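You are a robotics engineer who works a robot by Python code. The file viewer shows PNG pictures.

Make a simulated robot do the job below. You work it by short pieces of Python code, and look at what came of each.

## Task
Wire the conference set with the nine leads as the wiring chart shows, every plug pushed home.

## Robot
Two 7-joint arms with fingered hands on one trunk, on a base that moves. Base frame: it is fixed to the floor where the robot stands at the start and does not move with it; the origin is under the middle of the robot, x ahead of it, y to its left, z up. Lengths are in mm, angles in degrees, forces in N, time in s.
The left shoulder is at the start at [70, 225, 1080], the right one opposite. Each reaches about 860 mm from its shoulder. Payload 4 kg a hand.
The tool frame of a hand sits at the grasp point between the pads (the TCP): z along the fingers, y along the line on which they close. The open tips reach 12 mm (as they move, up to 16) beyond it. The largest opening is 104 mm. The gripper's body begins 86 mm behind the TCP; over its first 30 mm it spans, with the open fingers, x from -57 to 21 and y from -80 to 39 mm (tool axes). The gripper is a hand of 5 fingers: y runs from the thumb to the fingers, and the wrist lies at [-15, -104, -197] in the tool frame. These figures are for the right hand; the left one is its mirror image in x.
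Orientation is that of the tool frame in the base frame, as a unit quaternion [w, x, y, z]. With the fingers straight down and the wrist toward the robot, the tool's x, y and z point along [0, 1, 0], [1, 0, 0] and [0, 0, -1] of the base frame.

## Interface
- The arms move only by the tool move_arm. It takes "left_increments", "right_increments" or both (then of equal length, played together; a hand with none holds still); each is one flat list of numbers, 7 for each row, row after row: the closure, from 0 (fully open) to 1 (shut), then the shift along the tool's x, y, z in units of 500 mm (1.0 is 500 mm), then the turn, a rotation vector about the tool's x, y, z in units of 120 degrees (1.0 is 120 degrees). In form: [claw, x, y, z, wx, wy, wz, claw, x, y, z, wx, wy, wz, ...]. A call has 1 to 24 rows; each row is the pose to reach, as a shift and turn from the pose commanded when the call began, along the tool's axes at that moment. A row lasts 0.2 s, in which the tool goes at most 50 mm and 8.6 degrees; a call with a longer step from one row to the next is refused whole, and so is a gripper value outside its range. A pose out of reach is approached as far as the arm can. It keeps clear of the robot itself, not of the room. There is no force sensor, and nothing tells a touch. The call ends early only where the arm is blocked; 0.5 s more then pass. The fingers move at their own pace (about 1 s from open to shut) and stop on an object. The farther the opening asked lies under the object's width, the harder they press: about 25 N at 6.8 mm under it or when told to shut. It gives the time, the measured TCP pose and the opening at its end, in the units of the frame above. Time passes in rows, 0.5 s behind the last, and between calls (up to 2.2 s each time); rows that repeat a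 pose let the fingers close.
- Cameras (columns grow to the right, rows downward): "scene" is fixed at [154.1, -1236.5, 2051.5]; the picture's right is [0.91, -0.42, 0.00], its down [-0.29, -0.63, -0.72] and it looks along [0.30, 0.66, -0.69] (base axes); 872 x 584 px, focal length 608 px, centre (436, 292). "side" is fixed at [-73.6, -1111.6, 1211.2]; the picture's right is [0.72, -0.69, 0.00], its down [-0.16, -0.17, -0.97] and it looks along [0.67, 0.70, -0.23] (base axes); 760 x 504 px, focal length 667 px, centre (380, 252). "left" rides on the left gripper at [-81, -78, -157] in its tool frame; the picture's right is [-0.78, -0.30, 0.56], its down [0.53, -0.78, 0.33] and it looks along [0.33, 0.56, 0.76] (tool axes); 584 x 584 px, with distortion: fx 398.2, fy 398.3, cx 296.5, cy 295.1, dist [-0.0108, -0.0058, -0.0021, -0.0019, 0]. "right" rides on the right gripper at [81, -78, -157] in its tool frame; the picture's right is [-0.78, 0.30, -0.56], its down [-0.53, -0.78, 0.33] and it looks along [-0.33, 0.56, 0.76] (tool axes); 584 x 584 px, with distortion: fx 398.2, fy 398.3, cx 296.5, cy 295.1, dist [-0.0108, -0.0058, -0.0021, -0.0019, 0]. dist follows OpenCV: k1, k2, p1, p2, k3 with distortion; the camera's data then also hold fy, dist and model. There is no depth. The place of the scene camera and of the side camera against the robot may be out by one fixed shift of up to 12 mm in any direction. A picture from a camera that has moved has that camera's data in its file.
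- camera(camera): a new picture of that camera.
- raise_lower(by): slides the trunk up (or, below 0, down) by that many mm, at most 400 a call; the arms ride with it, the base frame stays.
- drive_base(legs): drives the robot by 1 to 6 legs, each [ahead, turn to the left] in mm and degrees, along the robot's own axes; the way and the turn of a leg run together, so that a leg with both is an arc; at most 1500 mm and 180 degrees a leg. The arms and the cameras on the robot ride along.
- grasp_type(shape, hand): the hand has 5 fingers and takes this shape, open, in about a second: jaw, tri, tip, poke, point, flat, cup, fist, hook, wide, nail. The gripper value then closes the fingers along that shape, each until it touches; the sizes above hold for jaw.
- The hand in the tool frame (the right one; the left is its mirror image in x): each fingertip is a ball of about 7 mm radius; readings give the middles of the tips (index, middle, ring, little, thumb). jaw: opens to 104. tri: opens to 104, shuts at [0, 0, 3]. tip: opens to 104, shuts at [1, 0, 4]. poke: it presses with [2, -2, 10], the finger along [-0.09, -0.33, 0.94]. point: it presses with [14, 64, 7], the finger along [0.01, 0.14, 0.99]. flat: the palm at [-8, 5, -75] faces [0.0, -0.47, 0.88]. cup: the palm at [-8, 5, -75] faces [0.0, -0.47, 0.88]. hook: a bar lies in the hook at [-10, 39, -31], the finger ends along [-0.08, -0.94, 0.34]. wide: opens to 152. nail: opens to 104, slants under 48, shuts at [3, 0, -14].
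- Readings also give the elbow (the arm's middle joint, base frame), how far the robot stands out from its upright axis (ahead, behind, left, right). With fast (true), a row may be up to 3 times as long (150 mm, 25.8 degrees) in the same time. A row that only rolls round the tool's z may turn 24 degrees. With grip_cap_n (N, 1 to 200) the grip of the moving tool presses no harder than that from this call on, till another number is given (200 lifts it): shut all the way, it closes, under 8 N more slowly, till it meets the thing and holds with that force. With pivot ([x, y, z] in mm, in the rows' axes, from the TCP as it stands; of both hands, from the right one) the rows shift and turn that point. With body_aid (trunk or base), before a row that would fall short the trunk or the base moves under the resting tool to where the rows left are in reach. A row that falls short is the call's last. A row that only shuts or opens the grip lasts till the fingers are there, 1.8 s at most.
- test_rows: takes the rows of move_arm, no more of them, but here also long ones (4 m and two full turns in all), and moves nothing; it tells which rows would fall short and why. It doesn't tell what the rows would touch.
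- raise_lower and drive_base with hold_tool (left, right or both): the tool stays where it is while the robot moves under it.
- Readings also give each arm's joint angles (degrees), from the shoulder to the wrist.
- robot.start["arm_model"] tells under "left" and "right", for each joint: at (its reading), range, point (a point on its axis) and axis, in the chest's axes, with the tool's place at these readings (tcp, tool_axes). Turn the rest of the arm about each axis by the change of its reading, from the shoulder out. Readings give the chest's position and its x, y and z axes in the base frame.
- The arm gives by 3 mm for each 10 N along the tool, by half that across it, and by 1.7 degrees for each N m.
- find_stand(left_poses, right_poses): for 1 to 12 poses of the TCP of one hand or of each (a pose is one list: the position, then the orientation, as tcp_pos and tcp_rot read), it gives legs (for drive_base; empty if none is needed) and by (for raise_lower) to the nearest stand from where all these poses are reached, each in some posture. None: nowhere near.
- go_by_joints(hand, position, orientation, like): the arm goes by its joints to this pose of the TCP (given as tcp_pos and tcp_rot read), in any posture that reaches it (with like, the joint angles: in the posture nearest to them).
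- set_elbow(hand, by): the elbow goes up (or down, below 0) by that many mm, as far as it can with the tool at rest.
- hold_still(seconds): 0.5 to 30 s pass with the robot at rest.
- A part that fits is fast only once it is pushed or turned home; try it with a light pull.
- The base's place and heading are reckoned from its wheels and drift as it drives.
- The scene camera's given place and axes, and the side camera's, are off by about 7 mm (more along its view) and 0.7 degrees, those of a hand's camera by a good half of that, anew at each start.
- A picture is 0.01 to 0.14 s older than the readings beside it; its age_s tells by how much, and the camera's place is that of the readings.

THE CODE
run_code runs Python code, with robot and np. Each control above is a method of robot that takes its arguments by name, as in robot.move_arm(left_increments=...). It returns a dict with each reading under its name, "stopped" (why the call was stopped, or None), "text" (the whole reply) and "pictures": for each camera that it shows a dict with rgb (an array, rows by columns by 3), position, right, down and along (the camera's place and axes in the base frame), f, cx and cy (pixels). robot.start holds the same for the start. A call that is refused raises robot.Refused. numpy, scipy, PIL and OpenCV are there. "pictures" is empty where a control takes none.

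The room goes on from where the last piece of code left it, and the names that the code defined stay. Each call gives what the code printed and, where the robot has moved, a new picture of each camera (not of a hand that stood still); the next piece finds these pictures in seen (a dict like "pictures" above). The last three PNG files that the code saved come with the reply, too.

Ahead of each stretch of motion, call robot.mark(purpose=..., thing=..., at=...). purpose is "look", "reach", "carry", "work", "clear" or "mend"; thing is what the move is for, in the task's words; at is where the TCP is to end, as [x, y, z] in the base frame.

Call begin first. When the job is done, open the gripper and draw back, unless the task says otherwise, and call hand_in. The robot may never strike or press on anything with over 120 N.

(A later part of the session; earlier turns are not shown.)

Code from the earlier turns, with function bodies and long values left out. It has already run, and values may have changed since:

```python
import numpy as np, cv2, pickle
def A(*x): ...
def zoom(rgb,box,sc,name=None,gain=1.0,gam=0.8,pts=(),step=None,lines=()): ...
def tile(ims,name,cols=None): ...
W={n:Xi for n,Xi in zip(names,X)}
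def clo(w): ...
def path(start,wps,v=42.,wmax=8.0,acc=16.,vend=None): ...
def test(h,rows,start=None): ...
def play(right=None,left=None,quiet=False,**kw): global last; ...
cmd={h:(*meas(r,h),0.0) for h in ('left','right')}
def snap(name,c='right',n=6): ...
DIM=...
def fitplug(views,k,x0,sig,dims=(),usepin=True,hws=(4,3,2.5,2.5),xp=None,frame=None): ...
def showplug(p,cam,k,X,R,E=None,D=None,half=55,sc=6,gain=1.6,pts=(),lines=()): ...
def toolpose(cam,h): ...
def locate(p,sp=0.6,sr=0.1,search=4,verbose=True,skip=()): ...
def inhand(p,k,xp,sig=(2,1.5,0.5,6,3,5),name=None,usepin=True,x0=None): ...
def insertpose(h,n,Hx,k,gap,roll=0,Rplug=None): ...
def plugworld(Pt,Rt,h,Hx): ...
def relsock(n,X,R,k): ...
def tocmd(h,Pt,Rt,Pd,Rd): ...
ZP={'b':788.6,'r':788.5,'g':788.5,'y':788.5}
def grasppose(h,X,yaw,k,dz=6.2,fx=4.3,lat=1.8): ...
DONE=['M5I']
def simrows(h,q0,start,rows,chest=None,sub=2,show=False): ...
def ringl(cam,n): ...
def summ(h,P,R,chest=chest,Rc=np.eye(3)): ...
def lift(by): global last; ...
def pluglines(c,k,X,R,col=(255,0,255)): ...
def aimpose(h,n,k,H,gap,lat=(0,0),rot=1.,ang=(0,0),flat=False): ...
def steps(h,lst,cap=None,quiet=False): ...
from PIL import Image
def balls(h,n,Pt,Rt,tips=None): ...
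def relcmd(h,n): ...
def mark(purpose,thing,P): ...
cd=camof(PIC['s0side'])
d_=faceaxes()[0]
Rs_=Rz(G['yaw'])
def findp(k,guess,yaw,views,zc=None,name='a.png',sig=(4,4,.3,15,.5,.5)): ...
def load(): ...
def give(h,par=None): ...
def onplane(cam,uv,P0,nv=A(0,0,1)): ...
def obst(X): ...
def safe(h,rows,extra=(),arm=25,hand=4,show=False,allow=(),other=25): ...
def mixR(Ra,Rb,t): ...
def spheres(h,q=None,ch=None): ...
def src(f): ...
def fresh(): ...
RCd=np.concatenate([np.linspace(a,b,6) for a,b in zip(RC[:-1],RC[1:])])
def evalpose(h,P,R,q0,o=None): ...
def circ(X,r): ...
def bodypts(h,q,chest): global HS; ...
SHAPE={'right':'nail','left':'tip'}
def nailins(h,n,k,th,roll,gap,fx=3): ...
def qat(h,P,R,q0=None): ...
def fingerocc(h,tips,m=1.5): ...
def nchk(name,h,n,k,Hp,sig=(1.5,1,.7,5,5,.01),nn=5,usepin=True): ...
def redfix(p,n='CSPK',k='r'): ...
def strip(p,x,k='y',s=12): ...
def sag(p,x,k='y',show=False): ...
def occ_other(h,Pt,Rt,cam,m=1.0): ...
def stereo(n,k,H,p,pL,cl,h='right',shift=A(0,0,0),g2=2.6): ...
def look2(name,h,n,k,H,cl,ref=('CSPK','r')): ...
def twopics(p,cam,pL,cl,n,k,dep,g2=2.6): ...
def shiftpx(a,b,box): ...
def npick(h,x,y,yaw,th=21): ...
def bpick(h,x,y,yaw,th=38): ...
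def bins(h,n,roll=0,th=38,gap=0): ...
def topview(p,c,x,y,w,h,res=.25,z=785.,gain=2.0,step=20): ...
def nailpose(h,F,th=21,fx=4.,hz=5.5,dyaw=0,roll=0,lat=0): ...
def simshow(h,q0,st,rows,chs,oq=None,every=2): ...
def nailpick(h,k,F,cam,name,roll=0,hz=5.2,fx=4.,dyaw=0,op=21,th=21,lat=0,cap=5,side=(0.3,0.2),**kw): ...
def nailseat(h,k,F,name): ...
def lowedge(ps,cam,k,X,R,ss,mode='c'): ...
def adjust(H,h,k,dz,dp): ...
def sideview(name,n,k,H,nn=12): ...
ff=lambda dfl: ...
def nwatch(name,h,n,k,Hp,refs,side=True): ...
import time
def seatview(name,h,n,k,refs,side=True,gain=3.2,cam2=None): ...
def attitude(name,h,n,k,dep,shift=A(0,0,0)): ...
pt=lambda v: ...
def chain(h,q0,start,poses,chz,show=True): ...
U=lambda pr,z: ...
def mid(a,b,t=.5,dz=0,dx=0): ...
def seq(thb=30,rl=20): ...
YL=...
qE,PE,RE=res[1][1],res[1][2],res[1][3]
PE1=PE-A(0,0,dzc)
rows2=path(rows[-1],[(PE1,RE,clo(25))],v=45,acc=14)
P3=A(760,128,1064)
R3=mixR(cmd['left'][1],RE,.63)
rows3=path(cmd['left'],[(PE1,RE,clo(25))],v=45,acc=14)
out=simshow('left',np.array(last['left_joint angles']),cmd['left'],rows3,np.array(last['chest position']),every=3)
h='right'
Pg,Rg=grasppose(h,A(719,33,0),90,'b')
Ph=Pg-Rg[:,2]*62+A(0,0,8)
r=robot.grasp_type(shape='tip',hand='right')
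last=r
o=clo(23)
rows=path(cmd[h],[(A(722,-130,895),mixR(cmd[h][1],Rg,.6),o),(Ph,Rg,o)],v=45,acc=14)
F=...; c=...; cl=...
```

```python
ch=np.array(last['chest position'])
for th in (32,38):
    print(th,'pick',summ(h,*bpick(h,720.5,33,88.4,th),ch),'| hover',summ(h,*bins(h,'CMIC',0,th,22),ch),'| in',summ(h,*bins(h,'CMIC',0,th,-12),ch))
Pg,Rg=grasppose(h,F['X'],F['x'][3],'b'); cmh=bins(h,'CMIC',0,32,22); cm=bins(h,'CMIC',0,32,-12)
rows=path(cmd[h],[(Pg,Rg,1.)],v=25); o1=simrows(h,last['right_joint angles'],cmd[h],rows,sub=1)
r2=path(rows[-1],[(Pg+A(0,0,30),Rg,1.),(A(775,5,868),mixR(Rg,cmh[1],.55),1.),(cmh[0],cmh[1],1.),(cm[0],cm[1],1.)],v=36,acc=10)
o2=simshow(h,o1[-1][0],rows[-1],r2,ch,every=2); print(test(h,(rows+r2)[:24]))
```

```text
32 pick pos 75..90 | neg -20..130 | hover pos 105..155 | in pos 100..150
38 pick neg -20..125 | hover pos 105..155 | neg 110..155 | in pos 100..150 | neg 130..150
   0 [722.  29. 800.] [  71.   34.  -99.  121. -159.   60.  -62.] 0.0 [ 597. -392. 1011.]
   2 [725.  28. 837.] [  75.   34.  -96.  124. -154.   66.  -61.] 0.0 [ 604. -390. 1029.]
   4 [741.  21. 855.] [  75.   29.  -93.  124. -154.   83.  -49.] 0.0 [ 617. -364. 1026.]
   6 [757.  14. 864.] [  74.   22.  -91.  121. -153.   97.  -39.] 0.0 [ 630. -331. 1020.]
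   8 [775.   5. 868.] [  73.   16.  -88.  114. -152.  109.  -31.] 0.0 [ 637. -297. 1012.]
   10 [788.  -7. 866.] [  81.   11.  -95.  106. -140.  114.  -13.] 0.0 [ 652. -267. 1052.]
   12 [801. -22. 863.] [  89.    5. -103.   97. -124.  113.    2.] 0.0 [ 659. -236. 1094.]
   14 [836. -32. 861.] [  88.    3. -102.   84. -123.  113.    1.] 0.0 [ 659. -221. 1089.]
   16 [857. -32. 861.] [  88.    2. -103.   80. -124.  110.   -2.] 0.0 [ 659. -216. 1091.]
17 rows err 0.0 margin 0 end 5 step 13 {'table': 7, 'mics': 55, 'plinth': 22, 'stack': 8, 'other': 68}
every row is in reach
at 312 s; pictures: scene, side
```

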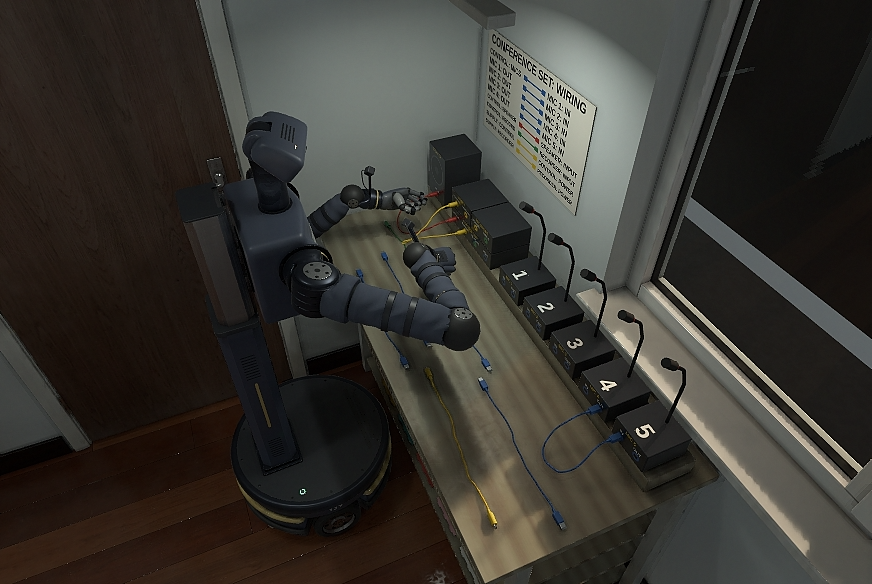

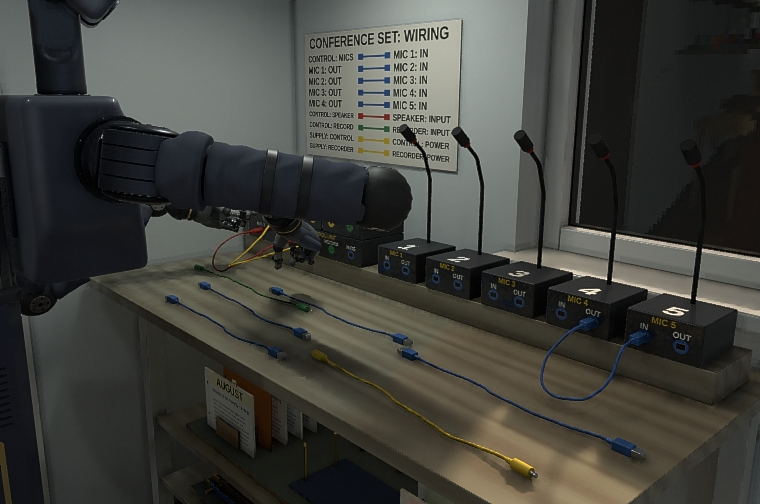

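```python
def bluepick(h,F,cam,name,op=23,dz=5.8,fx=4.3,lat=1.8,cap=10,dyaw=0,**kw):
    Pt,Rt=toolpose(cam,h); Pg,Rg=grasppose(h,F['X'],F['x'][3]+dyaw,'b',dz,fx,lat); Pc,Rc,_=tocmd(h,Pt,Rt,Pg,Rg); o=clo(op); u=cmd[h][0]-Pc
    rows=path((cmd[h][0],cmd[h][1],o),[(Pc+A(u[0]*.15,u[1]*.15,u[2]*.42),Rc,o),(Pc,Rc,o)],v=24,acc=10,vend=4)
    if not safe(h,rows,allow=('table',),**kw): return None
    r=play(**{h:rows+[(Pc,Rc,o),(Pc,Rc,1.0)]},grip_cap_n=cap); t=np.array(r[h+'_fingertips'])
    p=snap(name,h,4); c=locate(p,1.0,0.12,skip=list(DONE),verbose=False); Pt2,Rt2=toolpose(c,h); sg=1 if h=='right' else -1
    print('true-target',Pt2-Pg,t[0],t[4],list(p['rings'])); zz=ZP['b']-Pt2[2] if len(p['rings'])>1 else -dz
    H=inhand(p,'b',[fx+.3,sg*2.5,zz,-dyaw,0,0],sig=(2,1.5,.4,6,1.5,3)); tile([H['im']],fresh()); return H
H=bluepick(h,F,c,'B2'); time.sleep(1)
```

```text
7 rows; err 0.0 margin 4 end 4 step 3 q [  70.   34.  -99.  121. -160.   59.  -61.] elbow [ 594. -394. 1006.] {('table', 'hand'): 0} other None | every row is in reach 
r t314.7 [724.4  26.3 794.6] err [ 1.85 -0.79  1.65] [-0.25  0.1   0.46] w 13.6 q [  70.   34.  -99.  120. -159.   59.  -62.] el [ 597. -394. 1006.] cz 1105.8
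true-target [ 0.61 -1.53  0.13] [ 1.5 13.3  3.7] [ -0.7 -12.    1.9] ['CREC', 'CMIC']
in hand [ 5.9   0.1  -5.86  3.29 -0.81 -0.88] sd [0.09 0.22 0.37 0.69 1.01 2.19] mad 0.08 100 tip [31.06  1.55 -6.21]
at 315 s; pictures: scene, right, side, v1048.png
```

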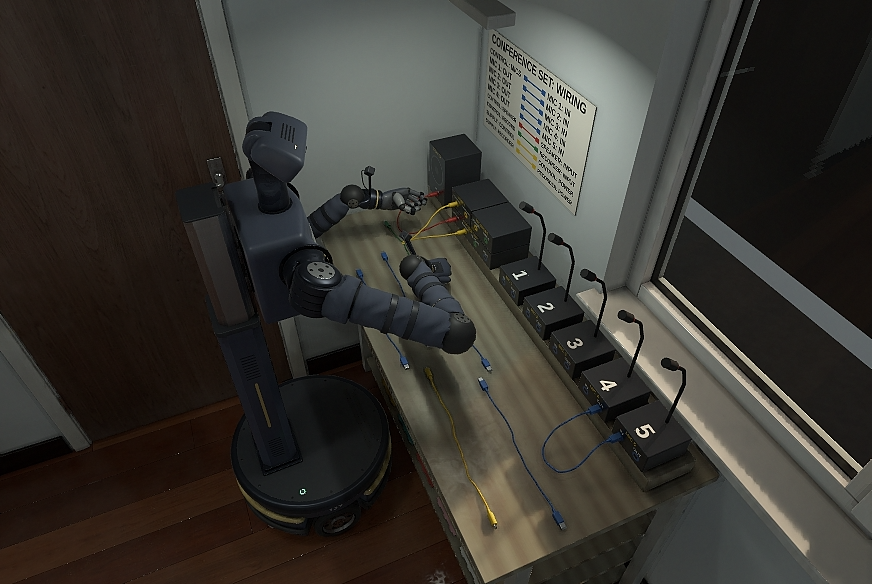

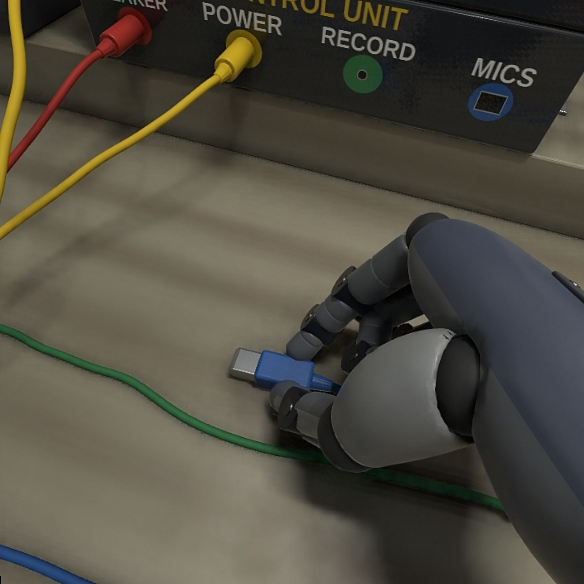

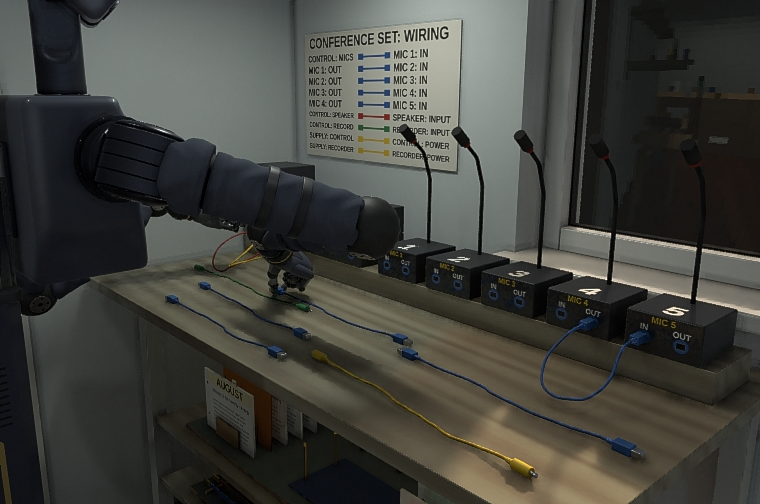

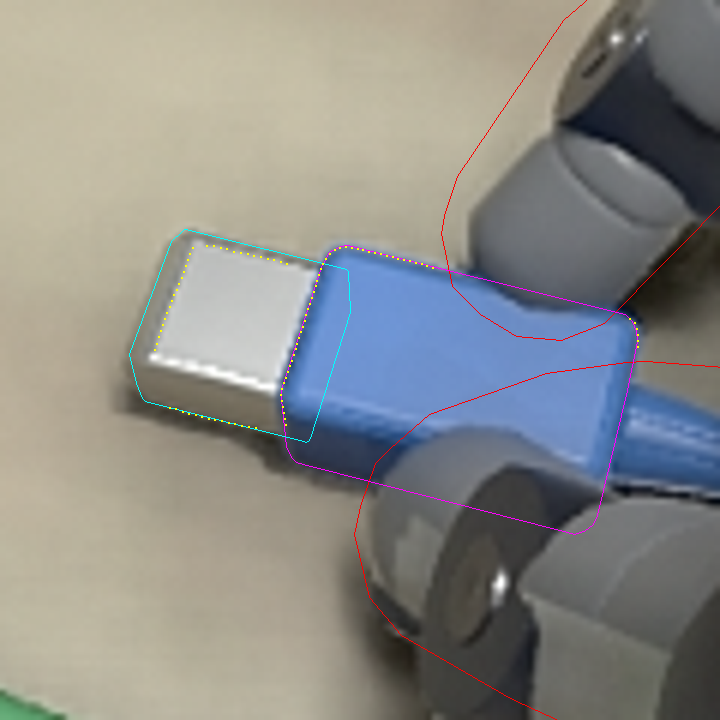

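```python
HB=H['x'].copy(); P0,R0,_=cmd[h]; Ph,Rh=insertpose(h,'CMIC',HB,'b',18); Ph=Ph+A(0,-1.3,-1)
rows=path(cmd[h],[(P0+A(1,0,26),R0,1.),(A(778,5,866),mixR(R0,Rh,.55),1.),(Ph,Rh,1.)],v=36,acc=9)
def bchk(name,h,n,Hp,cl=None,sig=(1,1,.5,4,2,2.5),g2=2.4,o='left'):
    p=snap(name,h,5); cam=locate(p,1.5,0.15,search=4,skip=list(DONE),verbose=False); Pt,Rt=toolpose(cam,h)
    Hn=inhand(p,'b',Hp,sig=sig,usepin=False); X,R=plugworld(Pt,Rt,h,Hn['x']); rel=relsock(n,X,R,'b')
    print('  true-cmd',Rs_.T@(Pt-cmd[h][0]),'load',load(),list(p['rings']),'\n  TIP',n,rel[0],'ang',rel[1]); Hn.update(Pt=Pt,Rt=Rt,rel=rel,Xw=X,Rw=R,cam=cam)
    c=(cam.proj(W[n])+cam.proj(X))/2; hw=max(55,abs(cam.proj(W[n])[0]-c[0])+30); g=200/np.percentile(p['rgb'][330:430,200:400],98)
    ims=[zoom(p['rgb'],(c[0]-hw,c[1]-45,c[0]+hw,c[1]+45),min(7,400/hw),None,g,lines=pluglines(cam,'b',X,R)+[(ringl(cam,n),(0,255,0))])]
    if cl is not None:
        pL=snap(name+'L',o,5); cl=locate(pL,1.5,.15,skip=list(DONE),verbose=False); c2=(cl.proj(W[n])+cl.proj(X))/2; b2=(*(c2-A(36,30)),*(c2+A(36,30))); Hn.update(pL=pL,cl=cl)
        ims+=[zoom(pL['rgb'],b2,8,None,g2),zoom(pL['rgb'],b2,8,None,g2,lines=pluglines(cl,'b',X,R)+[(ringl(cl,n),(0,255,0))])]
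    tile(ims,fresh()); time.sleep(.5); return Hn
if safe(h,rows,allow=('table',)):
    mark('carry','blue plug to CONTROL MICS',Ph); play(right=rows); H=bchk('B3',h,'CMIC',HB,cl)
```

```text
17 rows; err 0.0 margin 0 end 0 step 13 q [  87.    3. -102.   85. -122.  115.    6.] elbow [ 659. -219. 1085.] {('table', 'hand'): 5, ('plinth', 'hand'): 44, ('stack', 'hand'): 38} other None | every row is in reach 
r t318.6 [827.  -31.2 861.5] err [2.14 1.48 1.65] [-0.33 -0.11  0.43] w 11.6 q [  91.    1. -107.   85. -117.  111.    8.] el [ 658. -214. 1105.] cz 1105.5
in hand [ 6.88  0.21 -5.76  2.84 -0.33  0.7 ] sd [0.13 0.26 0.48 0.98 1.47 1.52] mad 0.05 61 tip [32.04  1.46 -5.9 ]
  true-cmd [-0.27  0.55  1.06] load [-4.02  0.62 -0.03] ['CREC', 'RECP', 'CMIC', 'RECI', 'M1I', 'M1O'] 
  TIP CMIC [-17.26  -0.66   0.37] ang [-0.02  0.45  1.42]
at 319 s; pictures: scene, right, side
```

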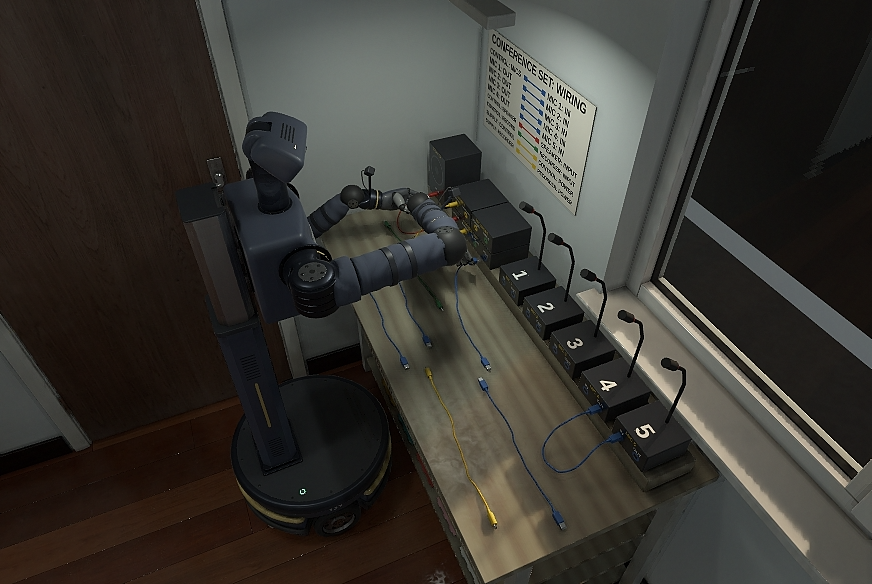

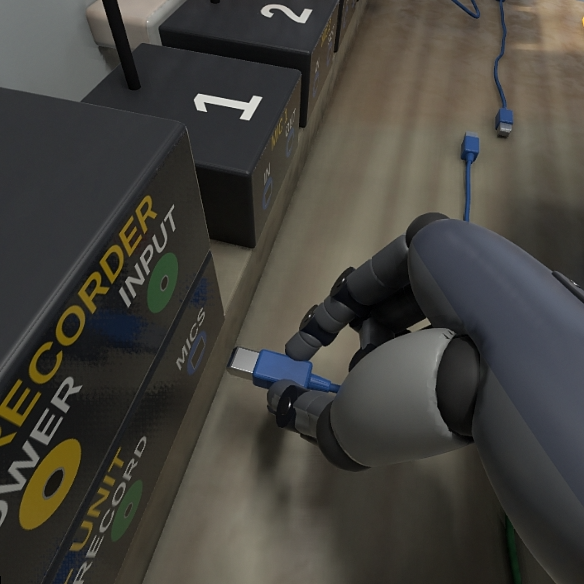

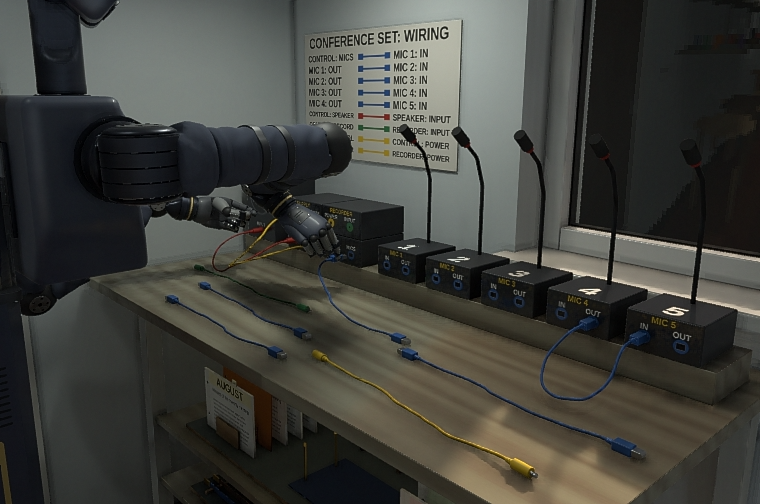

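```python
_tile0=tile
def tile(ims,name,cols=None):
    _tile0(ims,name,cols); I=Image.open(name)
    if max(I.size)>1950: s=1950/max(I.size); I.resize((int(I.width*s),int(I.height*s)),Image.LANCZOS).save(name)
I=Image.open('v1049.png'); tile([I],fresh())
tile(sideview('B3s','CMIC','b',H),fresh())
```

```text
lower edge in the side view [-1.5  -2.   -2.5  -3.03 -3.41 -3.9  -3.96]
at 319 s; pictures: v1050.png, v1051.png
```

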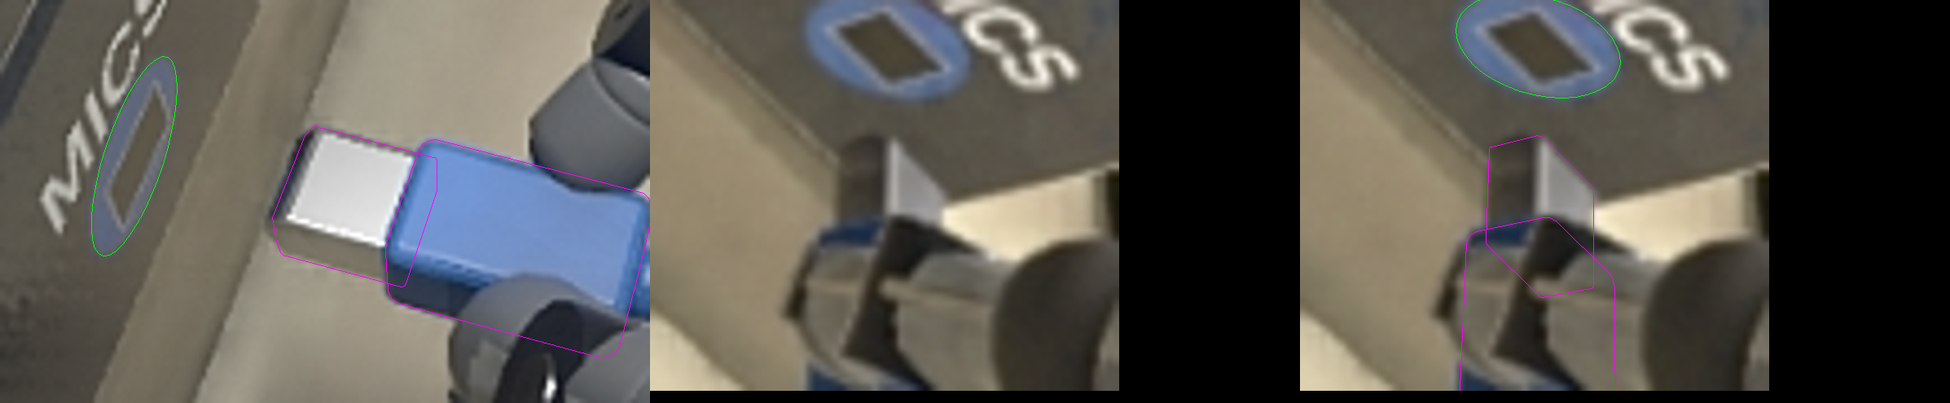

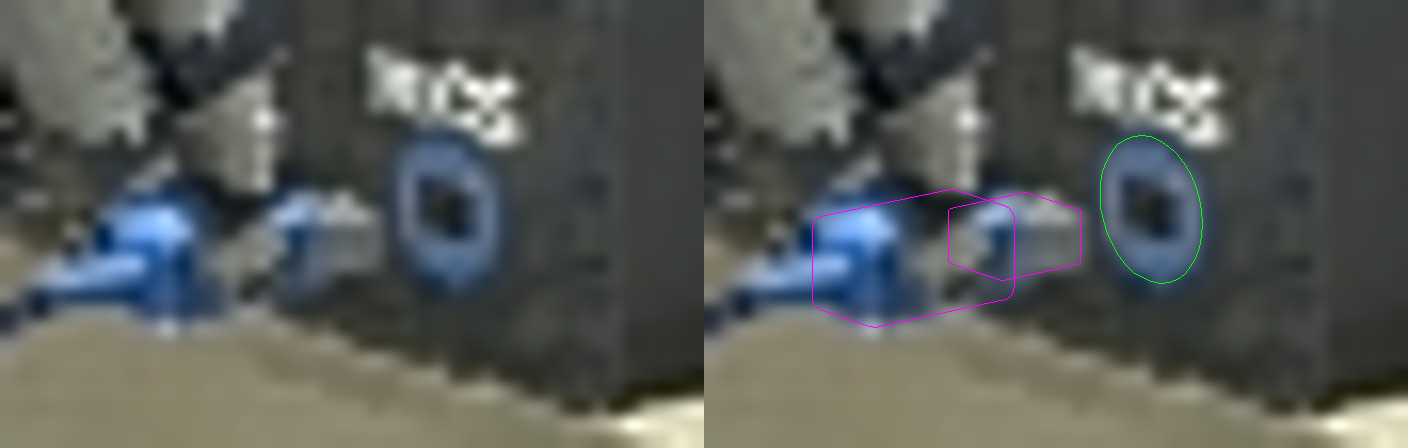

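```python
Pa,Ra,_=aimpose(h,'CMIC','b',H,2.8)
mark('work','blue plug into CONTROL MICS',Pa+d_*15)
play(right=path(cmd[h],[(Pa,Ra,1.)],v=10,acc=6,vend=3),grip_cap_n=14); H=bchk('B4',h,'CMIC',H['x'],cl); print(give(h)[:2],relcmd(h,'CMIC'))
```

```text
r t319.8 [840.2 -33.2 862.4] err [ 0.82 -0.76  2.67] [-0.05 -0.2  -0.1 ] w 12.1 q [  94.   -0. -110.   81. -114.  107.    6.] el [ 656. -208. 1122.] cz 1104.8
in hand [ 6.33  0.1  -5.76  1.17 -0.54  0.87] sd [0.14 0.29 0.48 1.1  1.74 2.4 ] mad 0.04 47 tip [31.52  0.61 -6.  ]
  true-cmd [0.1  0.23 2.02] load [-3.45  0.05 -0.03] ['CREC', 'RECP', 'CMIC', 'RECI'] 
  TIP CMIC [-2.99 -1.37  0.89] ang [-2.11 -0.15  1.77]
(array([-1.  ,  0.17, -0.09]), np.float64(0.24160796549259167)) [-34.64  -0.5    4.66]
at 320 s; pictures: scene, right, side, v1052.png
```

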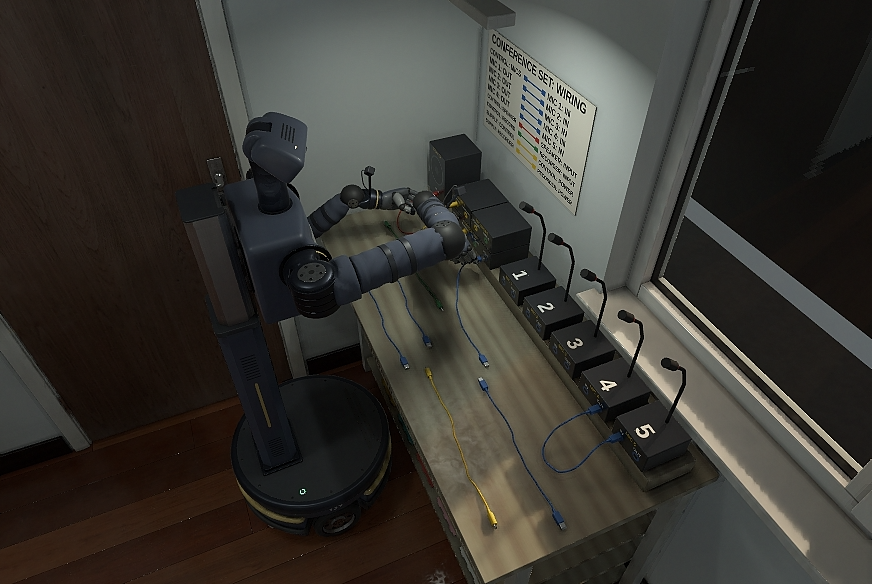

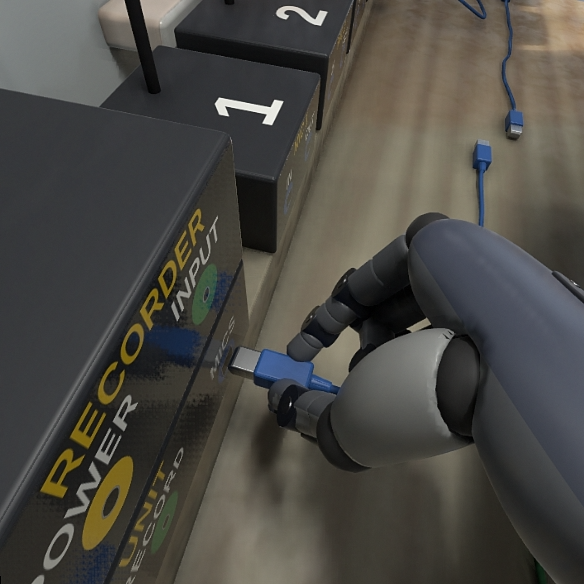

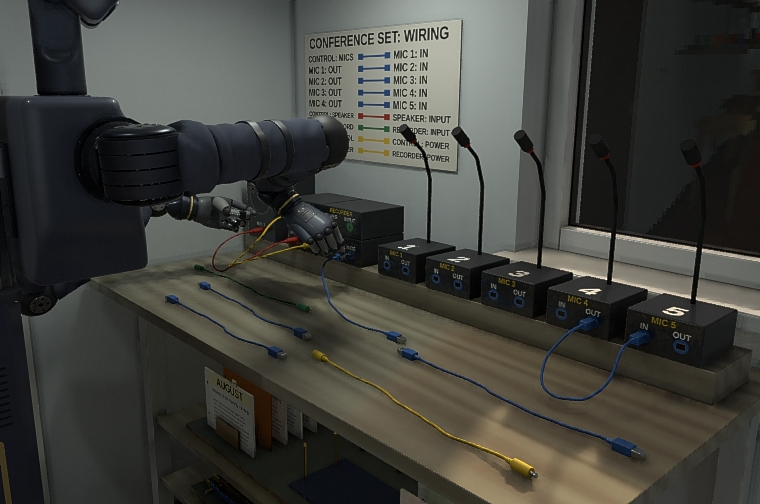

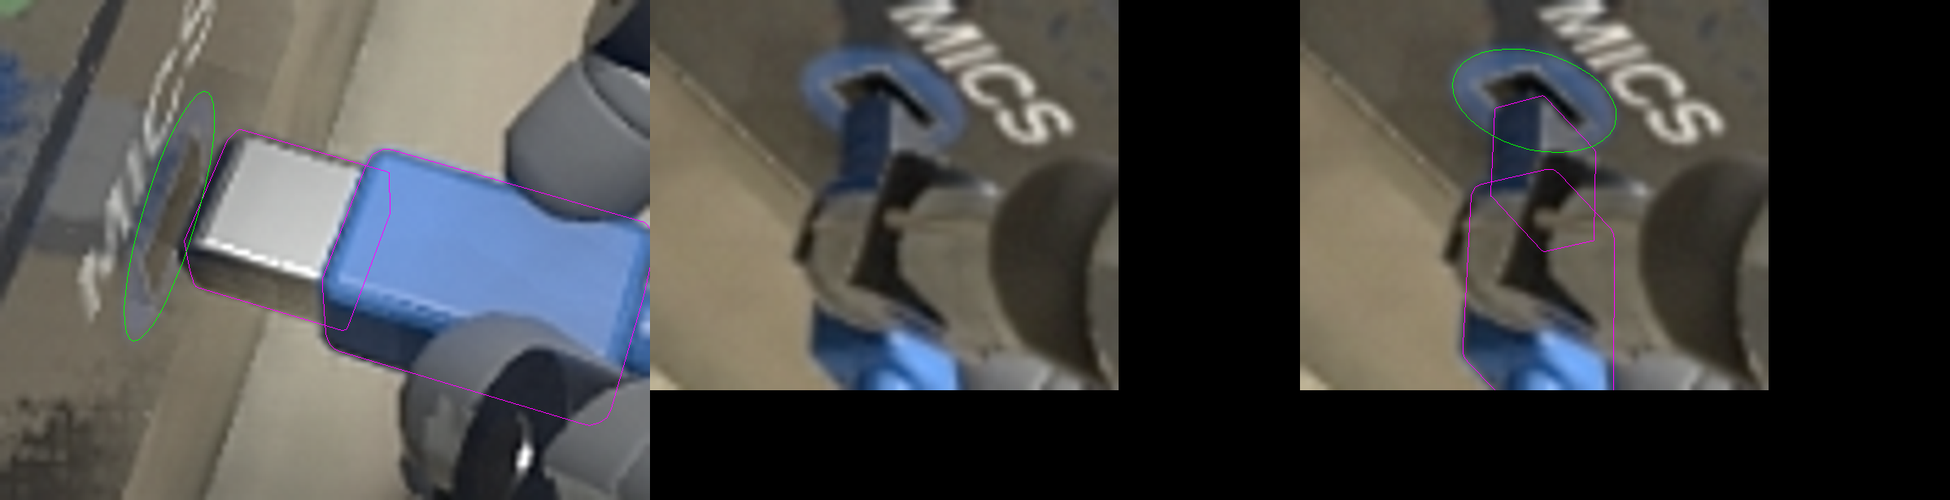

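```python
def stroke(h,n,k,H,over=7.,rot=.7,lat=(0,0),cap=None,gv=None,free=None,upto=None,fr=.9):
    """from the mouth: onto the axis, then in, with the arm's give fed forward"""
    Pa,Ra,_=aimpose(h,n,k,H,1.8,lat=lat,rot=rot); gv=give(h)[0] if gv is None else gv; pl=DIM[k]['pl']; free=pl*.45 if free is None else free; tot=1.8+pl+over; upto=tot if upto is None else upto
    ss_=np.r_[0,np.linspace(3.8,upto,max(2,int(np.ceil((upto-3.8)/4.2))+1))]; rows=[]
    for s in ss_:
        dfl=np.interp(s,[1.8+free,1.8+free+4,1.8+pl+4,tot+10],[0,4,4,over+10]); rows.append((Pa+Rs_@A(s,-gv[1]*dfl*fr,-gv[2]*dfl*fr),Ra,1.))
    UNL[n]=Rs_.T@(Pa-W[n])+A(1.8+pl,0,0)
    return play(**{h:rows},quiet=True,**({} if cap is None else dict(grip_cap_n=cap)))
UNL={}
stroke(h,'CMIC','b',H,lat=(-.2,.1),cap=16)
def bseat(name,h,n,cl=None,o='left',g2=2.4):
    p=snap(name,h,5); cam=locate(p,1.5,0.15,search=4,skip=list(DONE)+[n],verbose=False); Pt,Rt=toolpose(cam,h); b=balls(h,n,Pt,Rt); X=W[n]-d_*DIM['b']['L']
    print('  true-cmd',Rs_.T@(Pt-cmd[h][0]),'cmd',relcmd(h,n),'load',load(),'pinch',(b[0]+b[1])/2,list(p['rings']),np.round(last[h+'_joint angles']))
    c=cam.proj(X); g=200/np.percentile(p['rgb'][330:430,200:400],98); bx=(*(c-A(50,36)),*(c+A(50,36)))
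    ims=[zoom(p['rgb'],bx,7,None,g),zoom(p['rgb'],bx,7,None,g,lines=pluglines(cam,'b',X,Rs_)[:1]+[(ringl(cam,n),(0,255,0))])]
    if cl is not None:
        pL=snap(name+'L',o,5); cl=locate(pL,1.5,.15,skip=list(DONE)+[n],verbose=False); c2=cl.proj(X); b2=(*(c2-A(36,30)),*(c2+A(36,30)))
        ims+=[zoom(pL['rgb'],b2,8,None,g2),zoom(pL['rgb'],b2,8,None,g2,lines=pluglines(cl,'b',X,Rs_)[:1]+[(ringl(cl,n),(0,255,0))])]
    tile(ims,fresh(),cols=2); return cam,Pt,Rt
cam,Pt,Rt=bseat('B5',h,'CMIC',cl)
```

```text
true-cmd [-0.9  -0.26  3.36] cmd [-12.18  -1.24   4.38] load [-3.45 -1.67  3.98] pinch [-12.62  -3.74   6.2 ] ['RECP', 'RECI'] [  94.   -0. -110.   78. -115.  105.    2.]
at 322 s; pictures: scene, right, side, v1053.png
```

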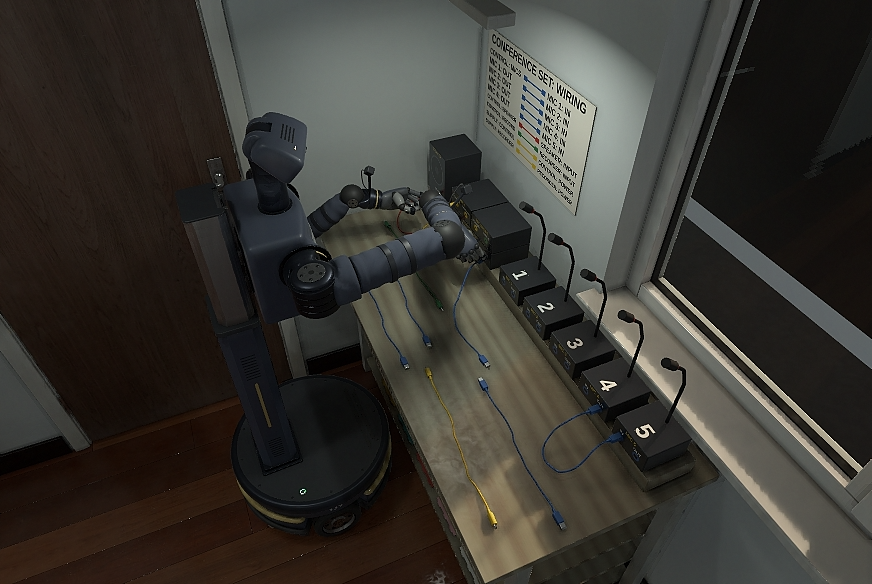

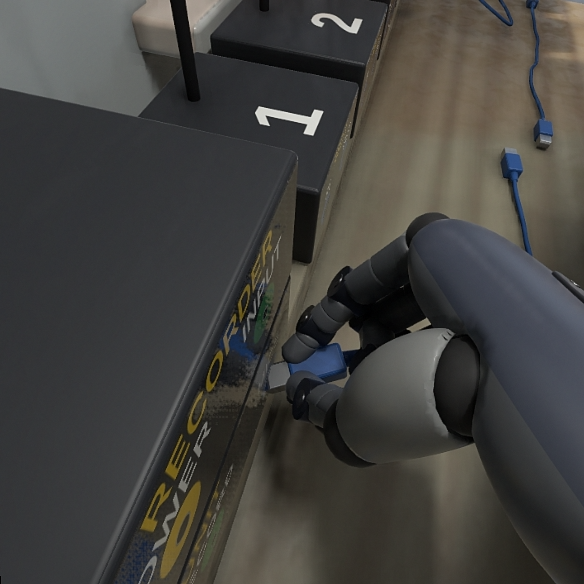

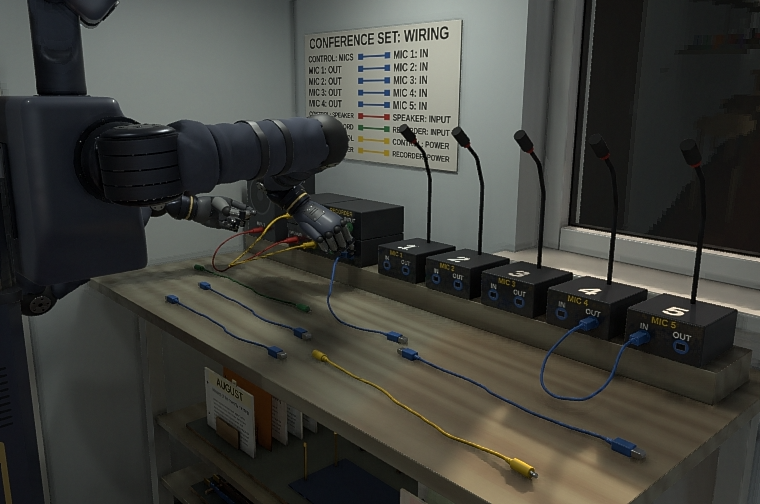

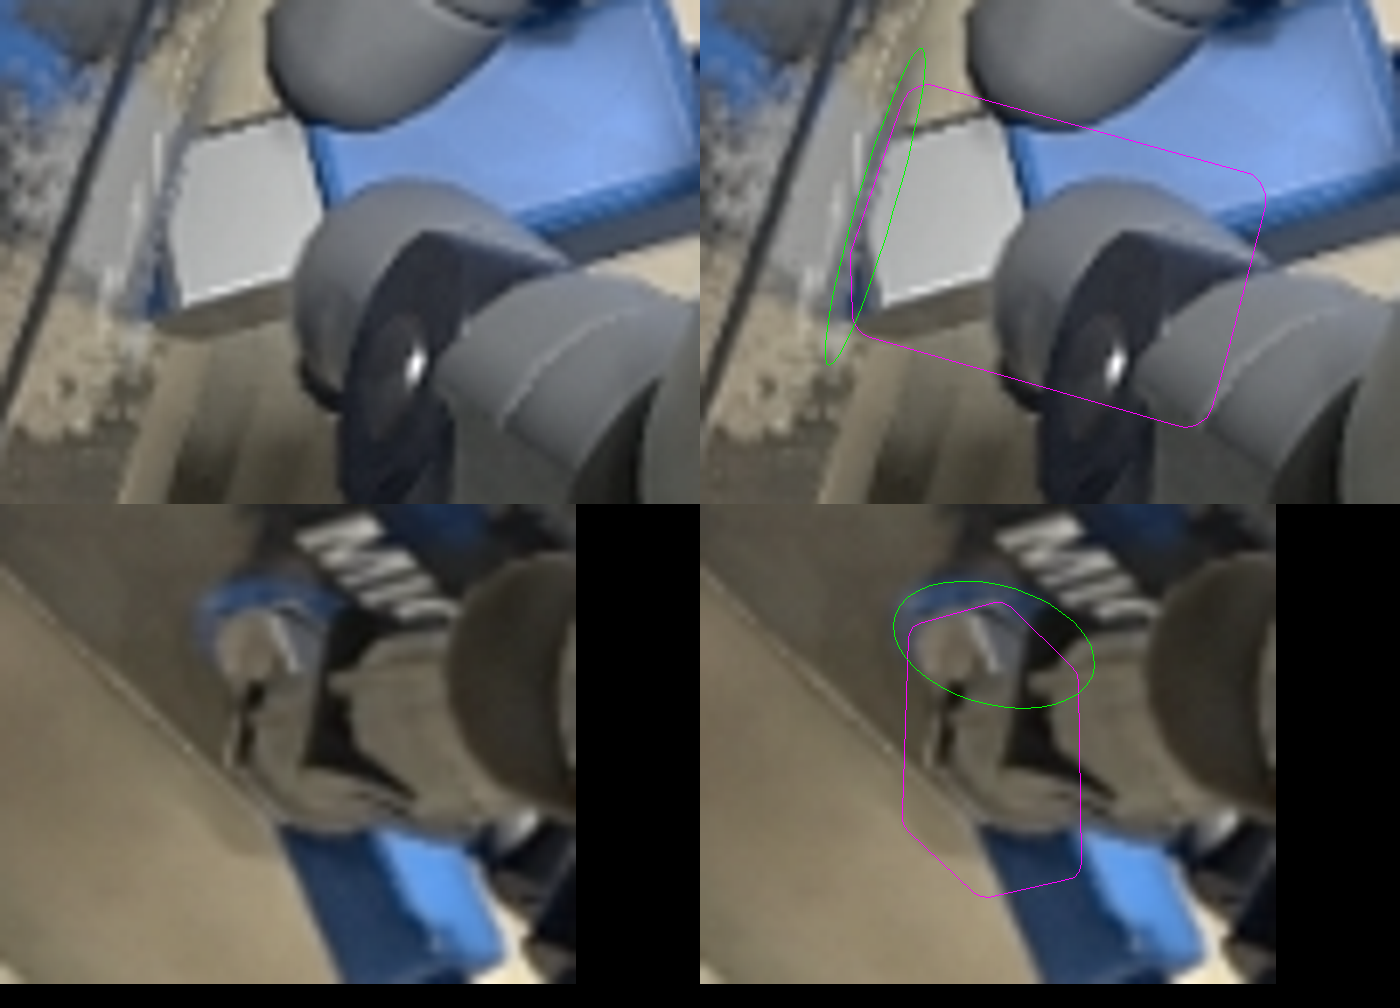

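```python
print(last['right_fingertips'],last['right_gripper_width'])
mark('mend','blue plug at CONTROL MICS',cmd[h][0]-d_*12)
steps(h,[(-2,0,0),(-5,.3,0),(-9,.5,0),(-12,.5,0)],quiet=True)
p=snap('B6',h,4); pL=snap('B6L','left',4); cl=locate(pL,1.5,.15,skip=list(DONE),verbose=False); ps=snap('B6s','side',10); print(last['right_fingertips'],last['right_gripper_width'],load())
c2=cl.proj(W['CMIC']-d_*22); u=cd.proj(W['CMIC']-d_*22)
tile([zoom(p['rgb'],(225,310,385,420),5.5,None,2.,step=10),zoom(pL['rgb'],(*(c2-A(40,40)),*(c2+A(40,40))),7.5,None,2.4),zoom(ps['rgb'],(*(u-A(22,16)),*(u+A(22,16))),16,None,2.4)],fresh(),cols=2)
```

```text
[[3.1, 10.3, 2.9], [-7.6, -2.0, -57.9], [-25.9, -4.7, -65.3], [-36.8, -5.4, -70.9], [-3.8, -5.8, 0.2]] 12.6
[[3.1, 10.3, 2.9], [-7.6, -2.0, -57.9], [-25.9, -4.7, -65.3], [-36.8, -5.4, -70.9], [-4.6, -5.0, 0.8]] 10.9 [-3.45 -0.53 -0.03]
at 323 s; pictures: scene, right, side, v1054.png
```

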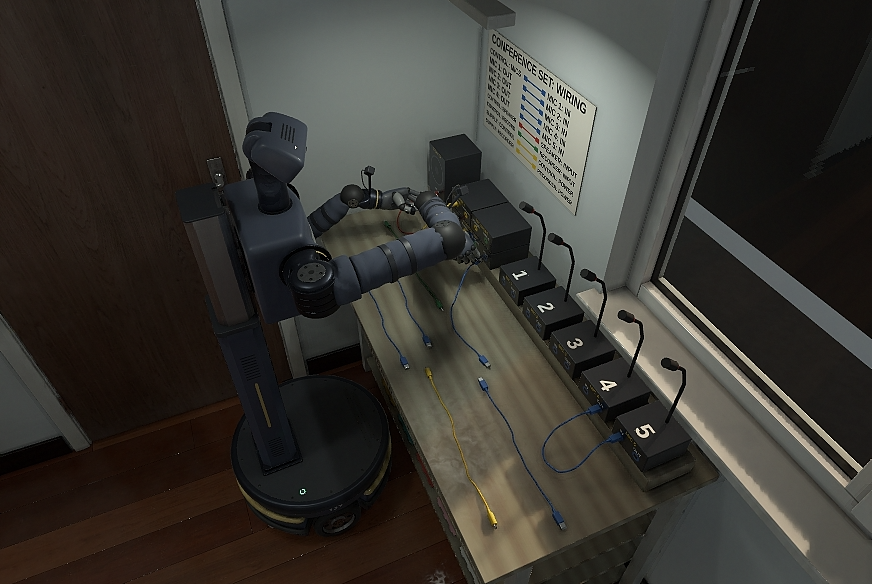

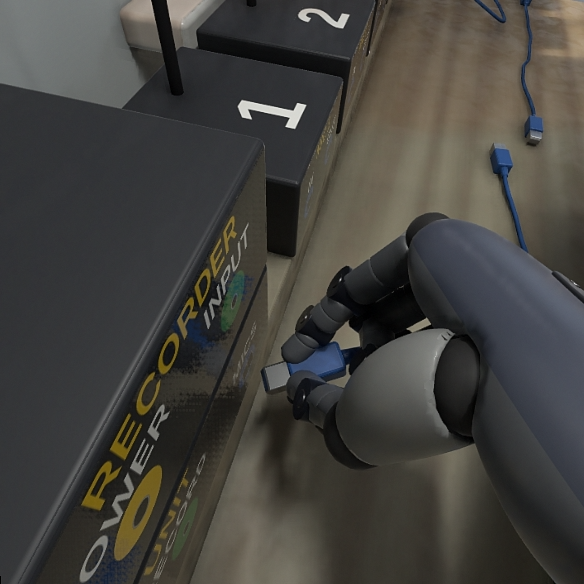

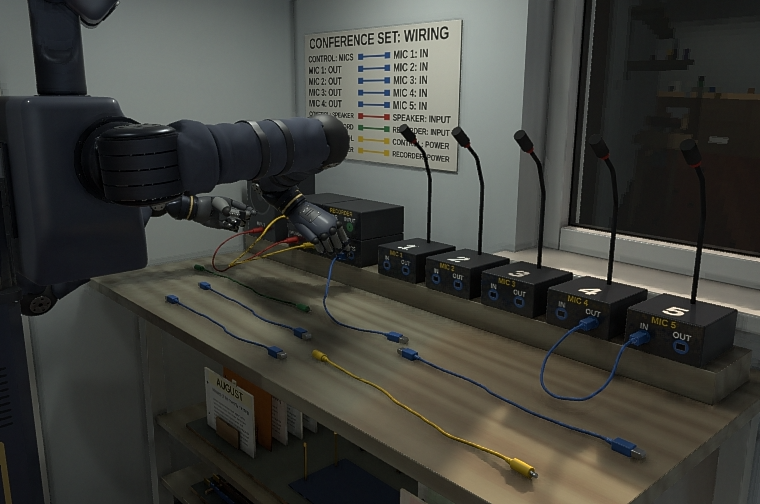

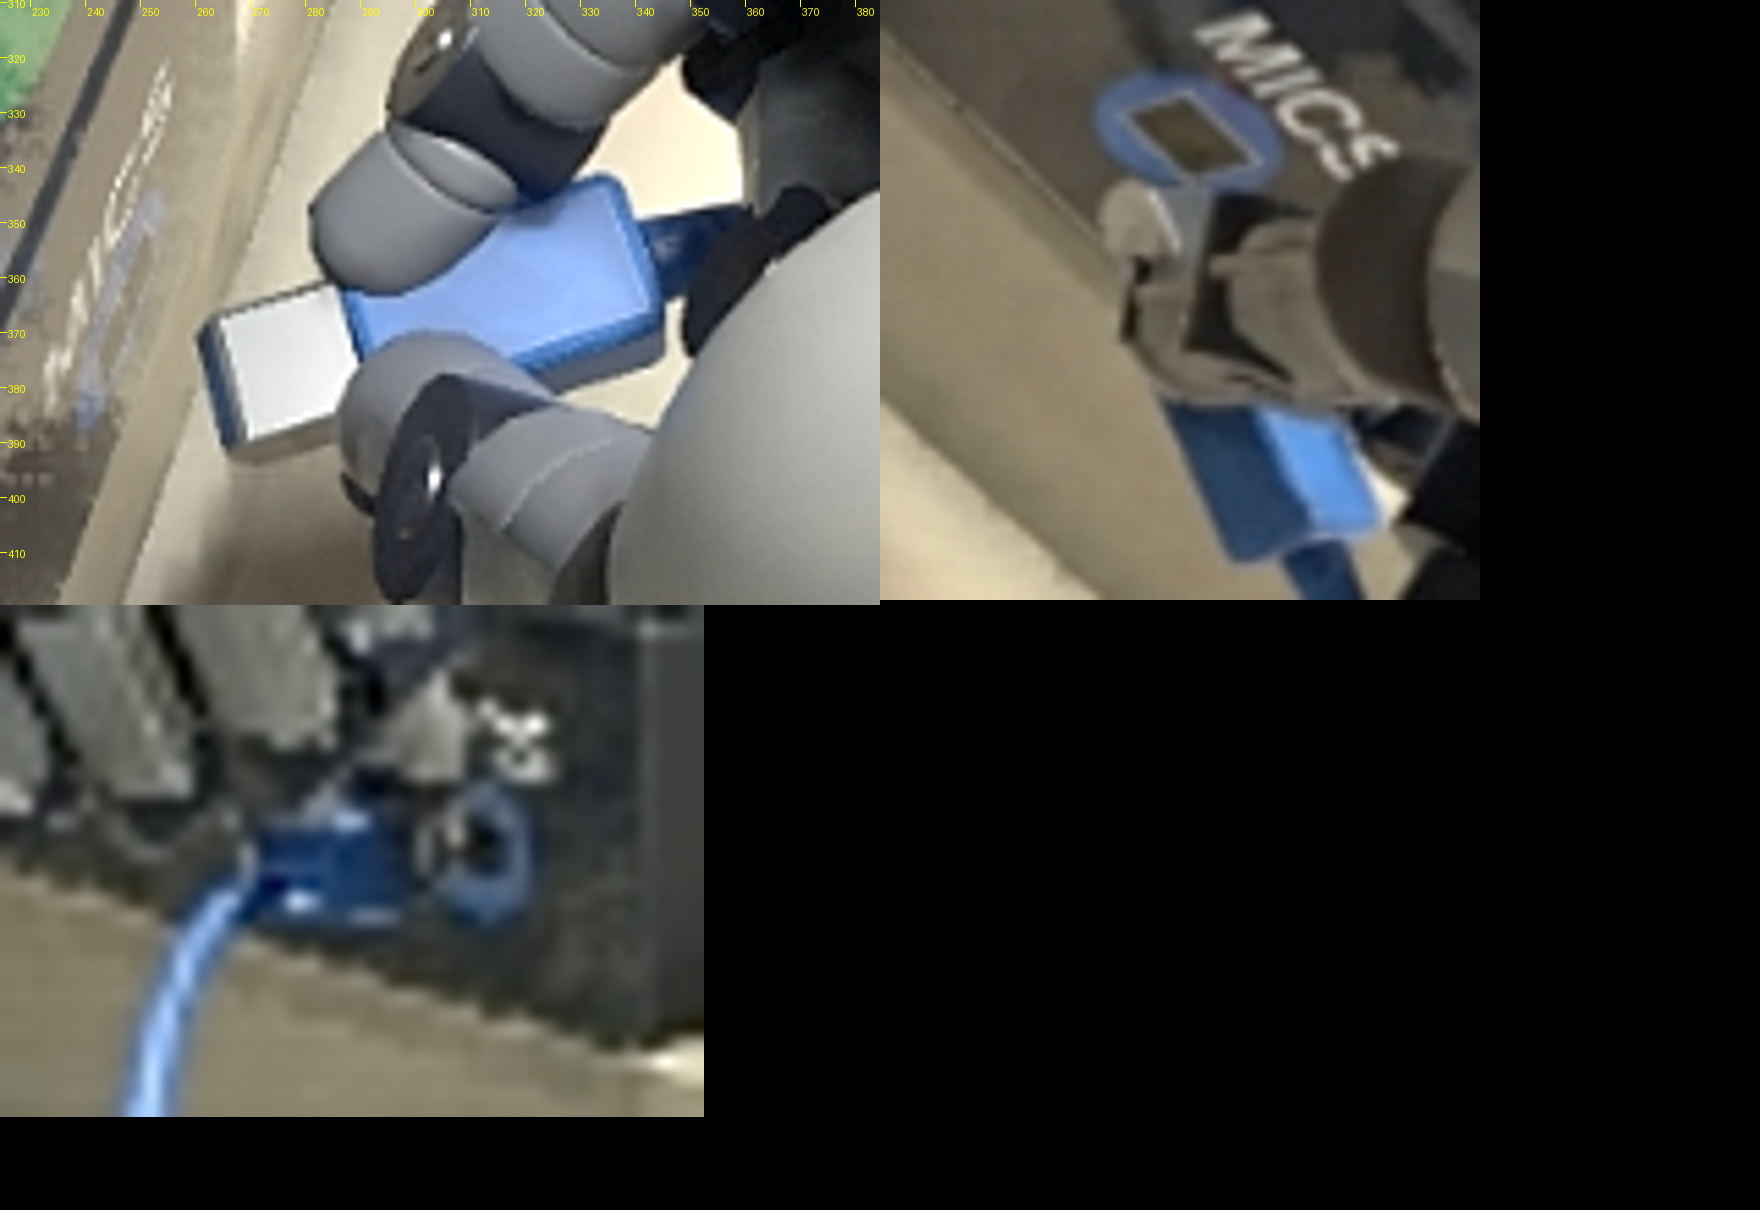

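```python
cam=locate(p,1.5,.15,skip=list(DONE),verbose=False); Pt,Rt=toolpose(cam,h)
Xg=onplane(cam,(317,363),W['CMIC']+A(-25,0,3)); print(Xg)
best=None
for yw in (30,37):
    for dz in (0,-3):
        x0=np.r_[Xg[:2],855+dz,yw,0,0]; x0[:3]=onplane(cam,(317,366),A(Xg[0],Xg[1],855+dz))
        Fx=fitplug([(p,cam,fingerocc(h,last['right_fingertips']))],'b',x0,(3,3,3,8,8,8),usepin=True,hws=(5,4,3,2.5)); print(Fx['x'],Fx['mad'])
        if best is None or Fx['mad']<best['mad']: best=Fx
tile([showplug(p,cam,'b',best['X'],best['R'],best['Es'][0],half=55,sc=6),zoom(pL['rgb'],(*(c2-A(40,40)),*(c2+A(40,40))),7.5,None,2.4,lines=pluglines(cl,'b',best['X'],best['R'])),zoom(ps['rgb'],(*(u-A(22,16)),*(u+A(22,16))),16,None,2.4,lines=pluglines(cd,'b',best['X'],best['R']))],fresh()); print(Pt,cmd[h][0])
```

```text
[841.81 -41.58 858.08]
[841.91 -42.19 854.51  33.35  -5.19 -11.43] 0.11633508380141332
[841.7  -43.79 851.39  33.65  -4.59  -9.34] 0.0950218333359225
[841.95 -42.7  853.54  35.81   0.64 -12.17] 0.10626656065403803
[841.76 -43.64 851.64  34.36  -2.76 -10.15] 0.10181543512430546
[849.75 -33.3  861.38] [849.82 -32.98 859.46]
at 323 s; pictures: v1055.png
```

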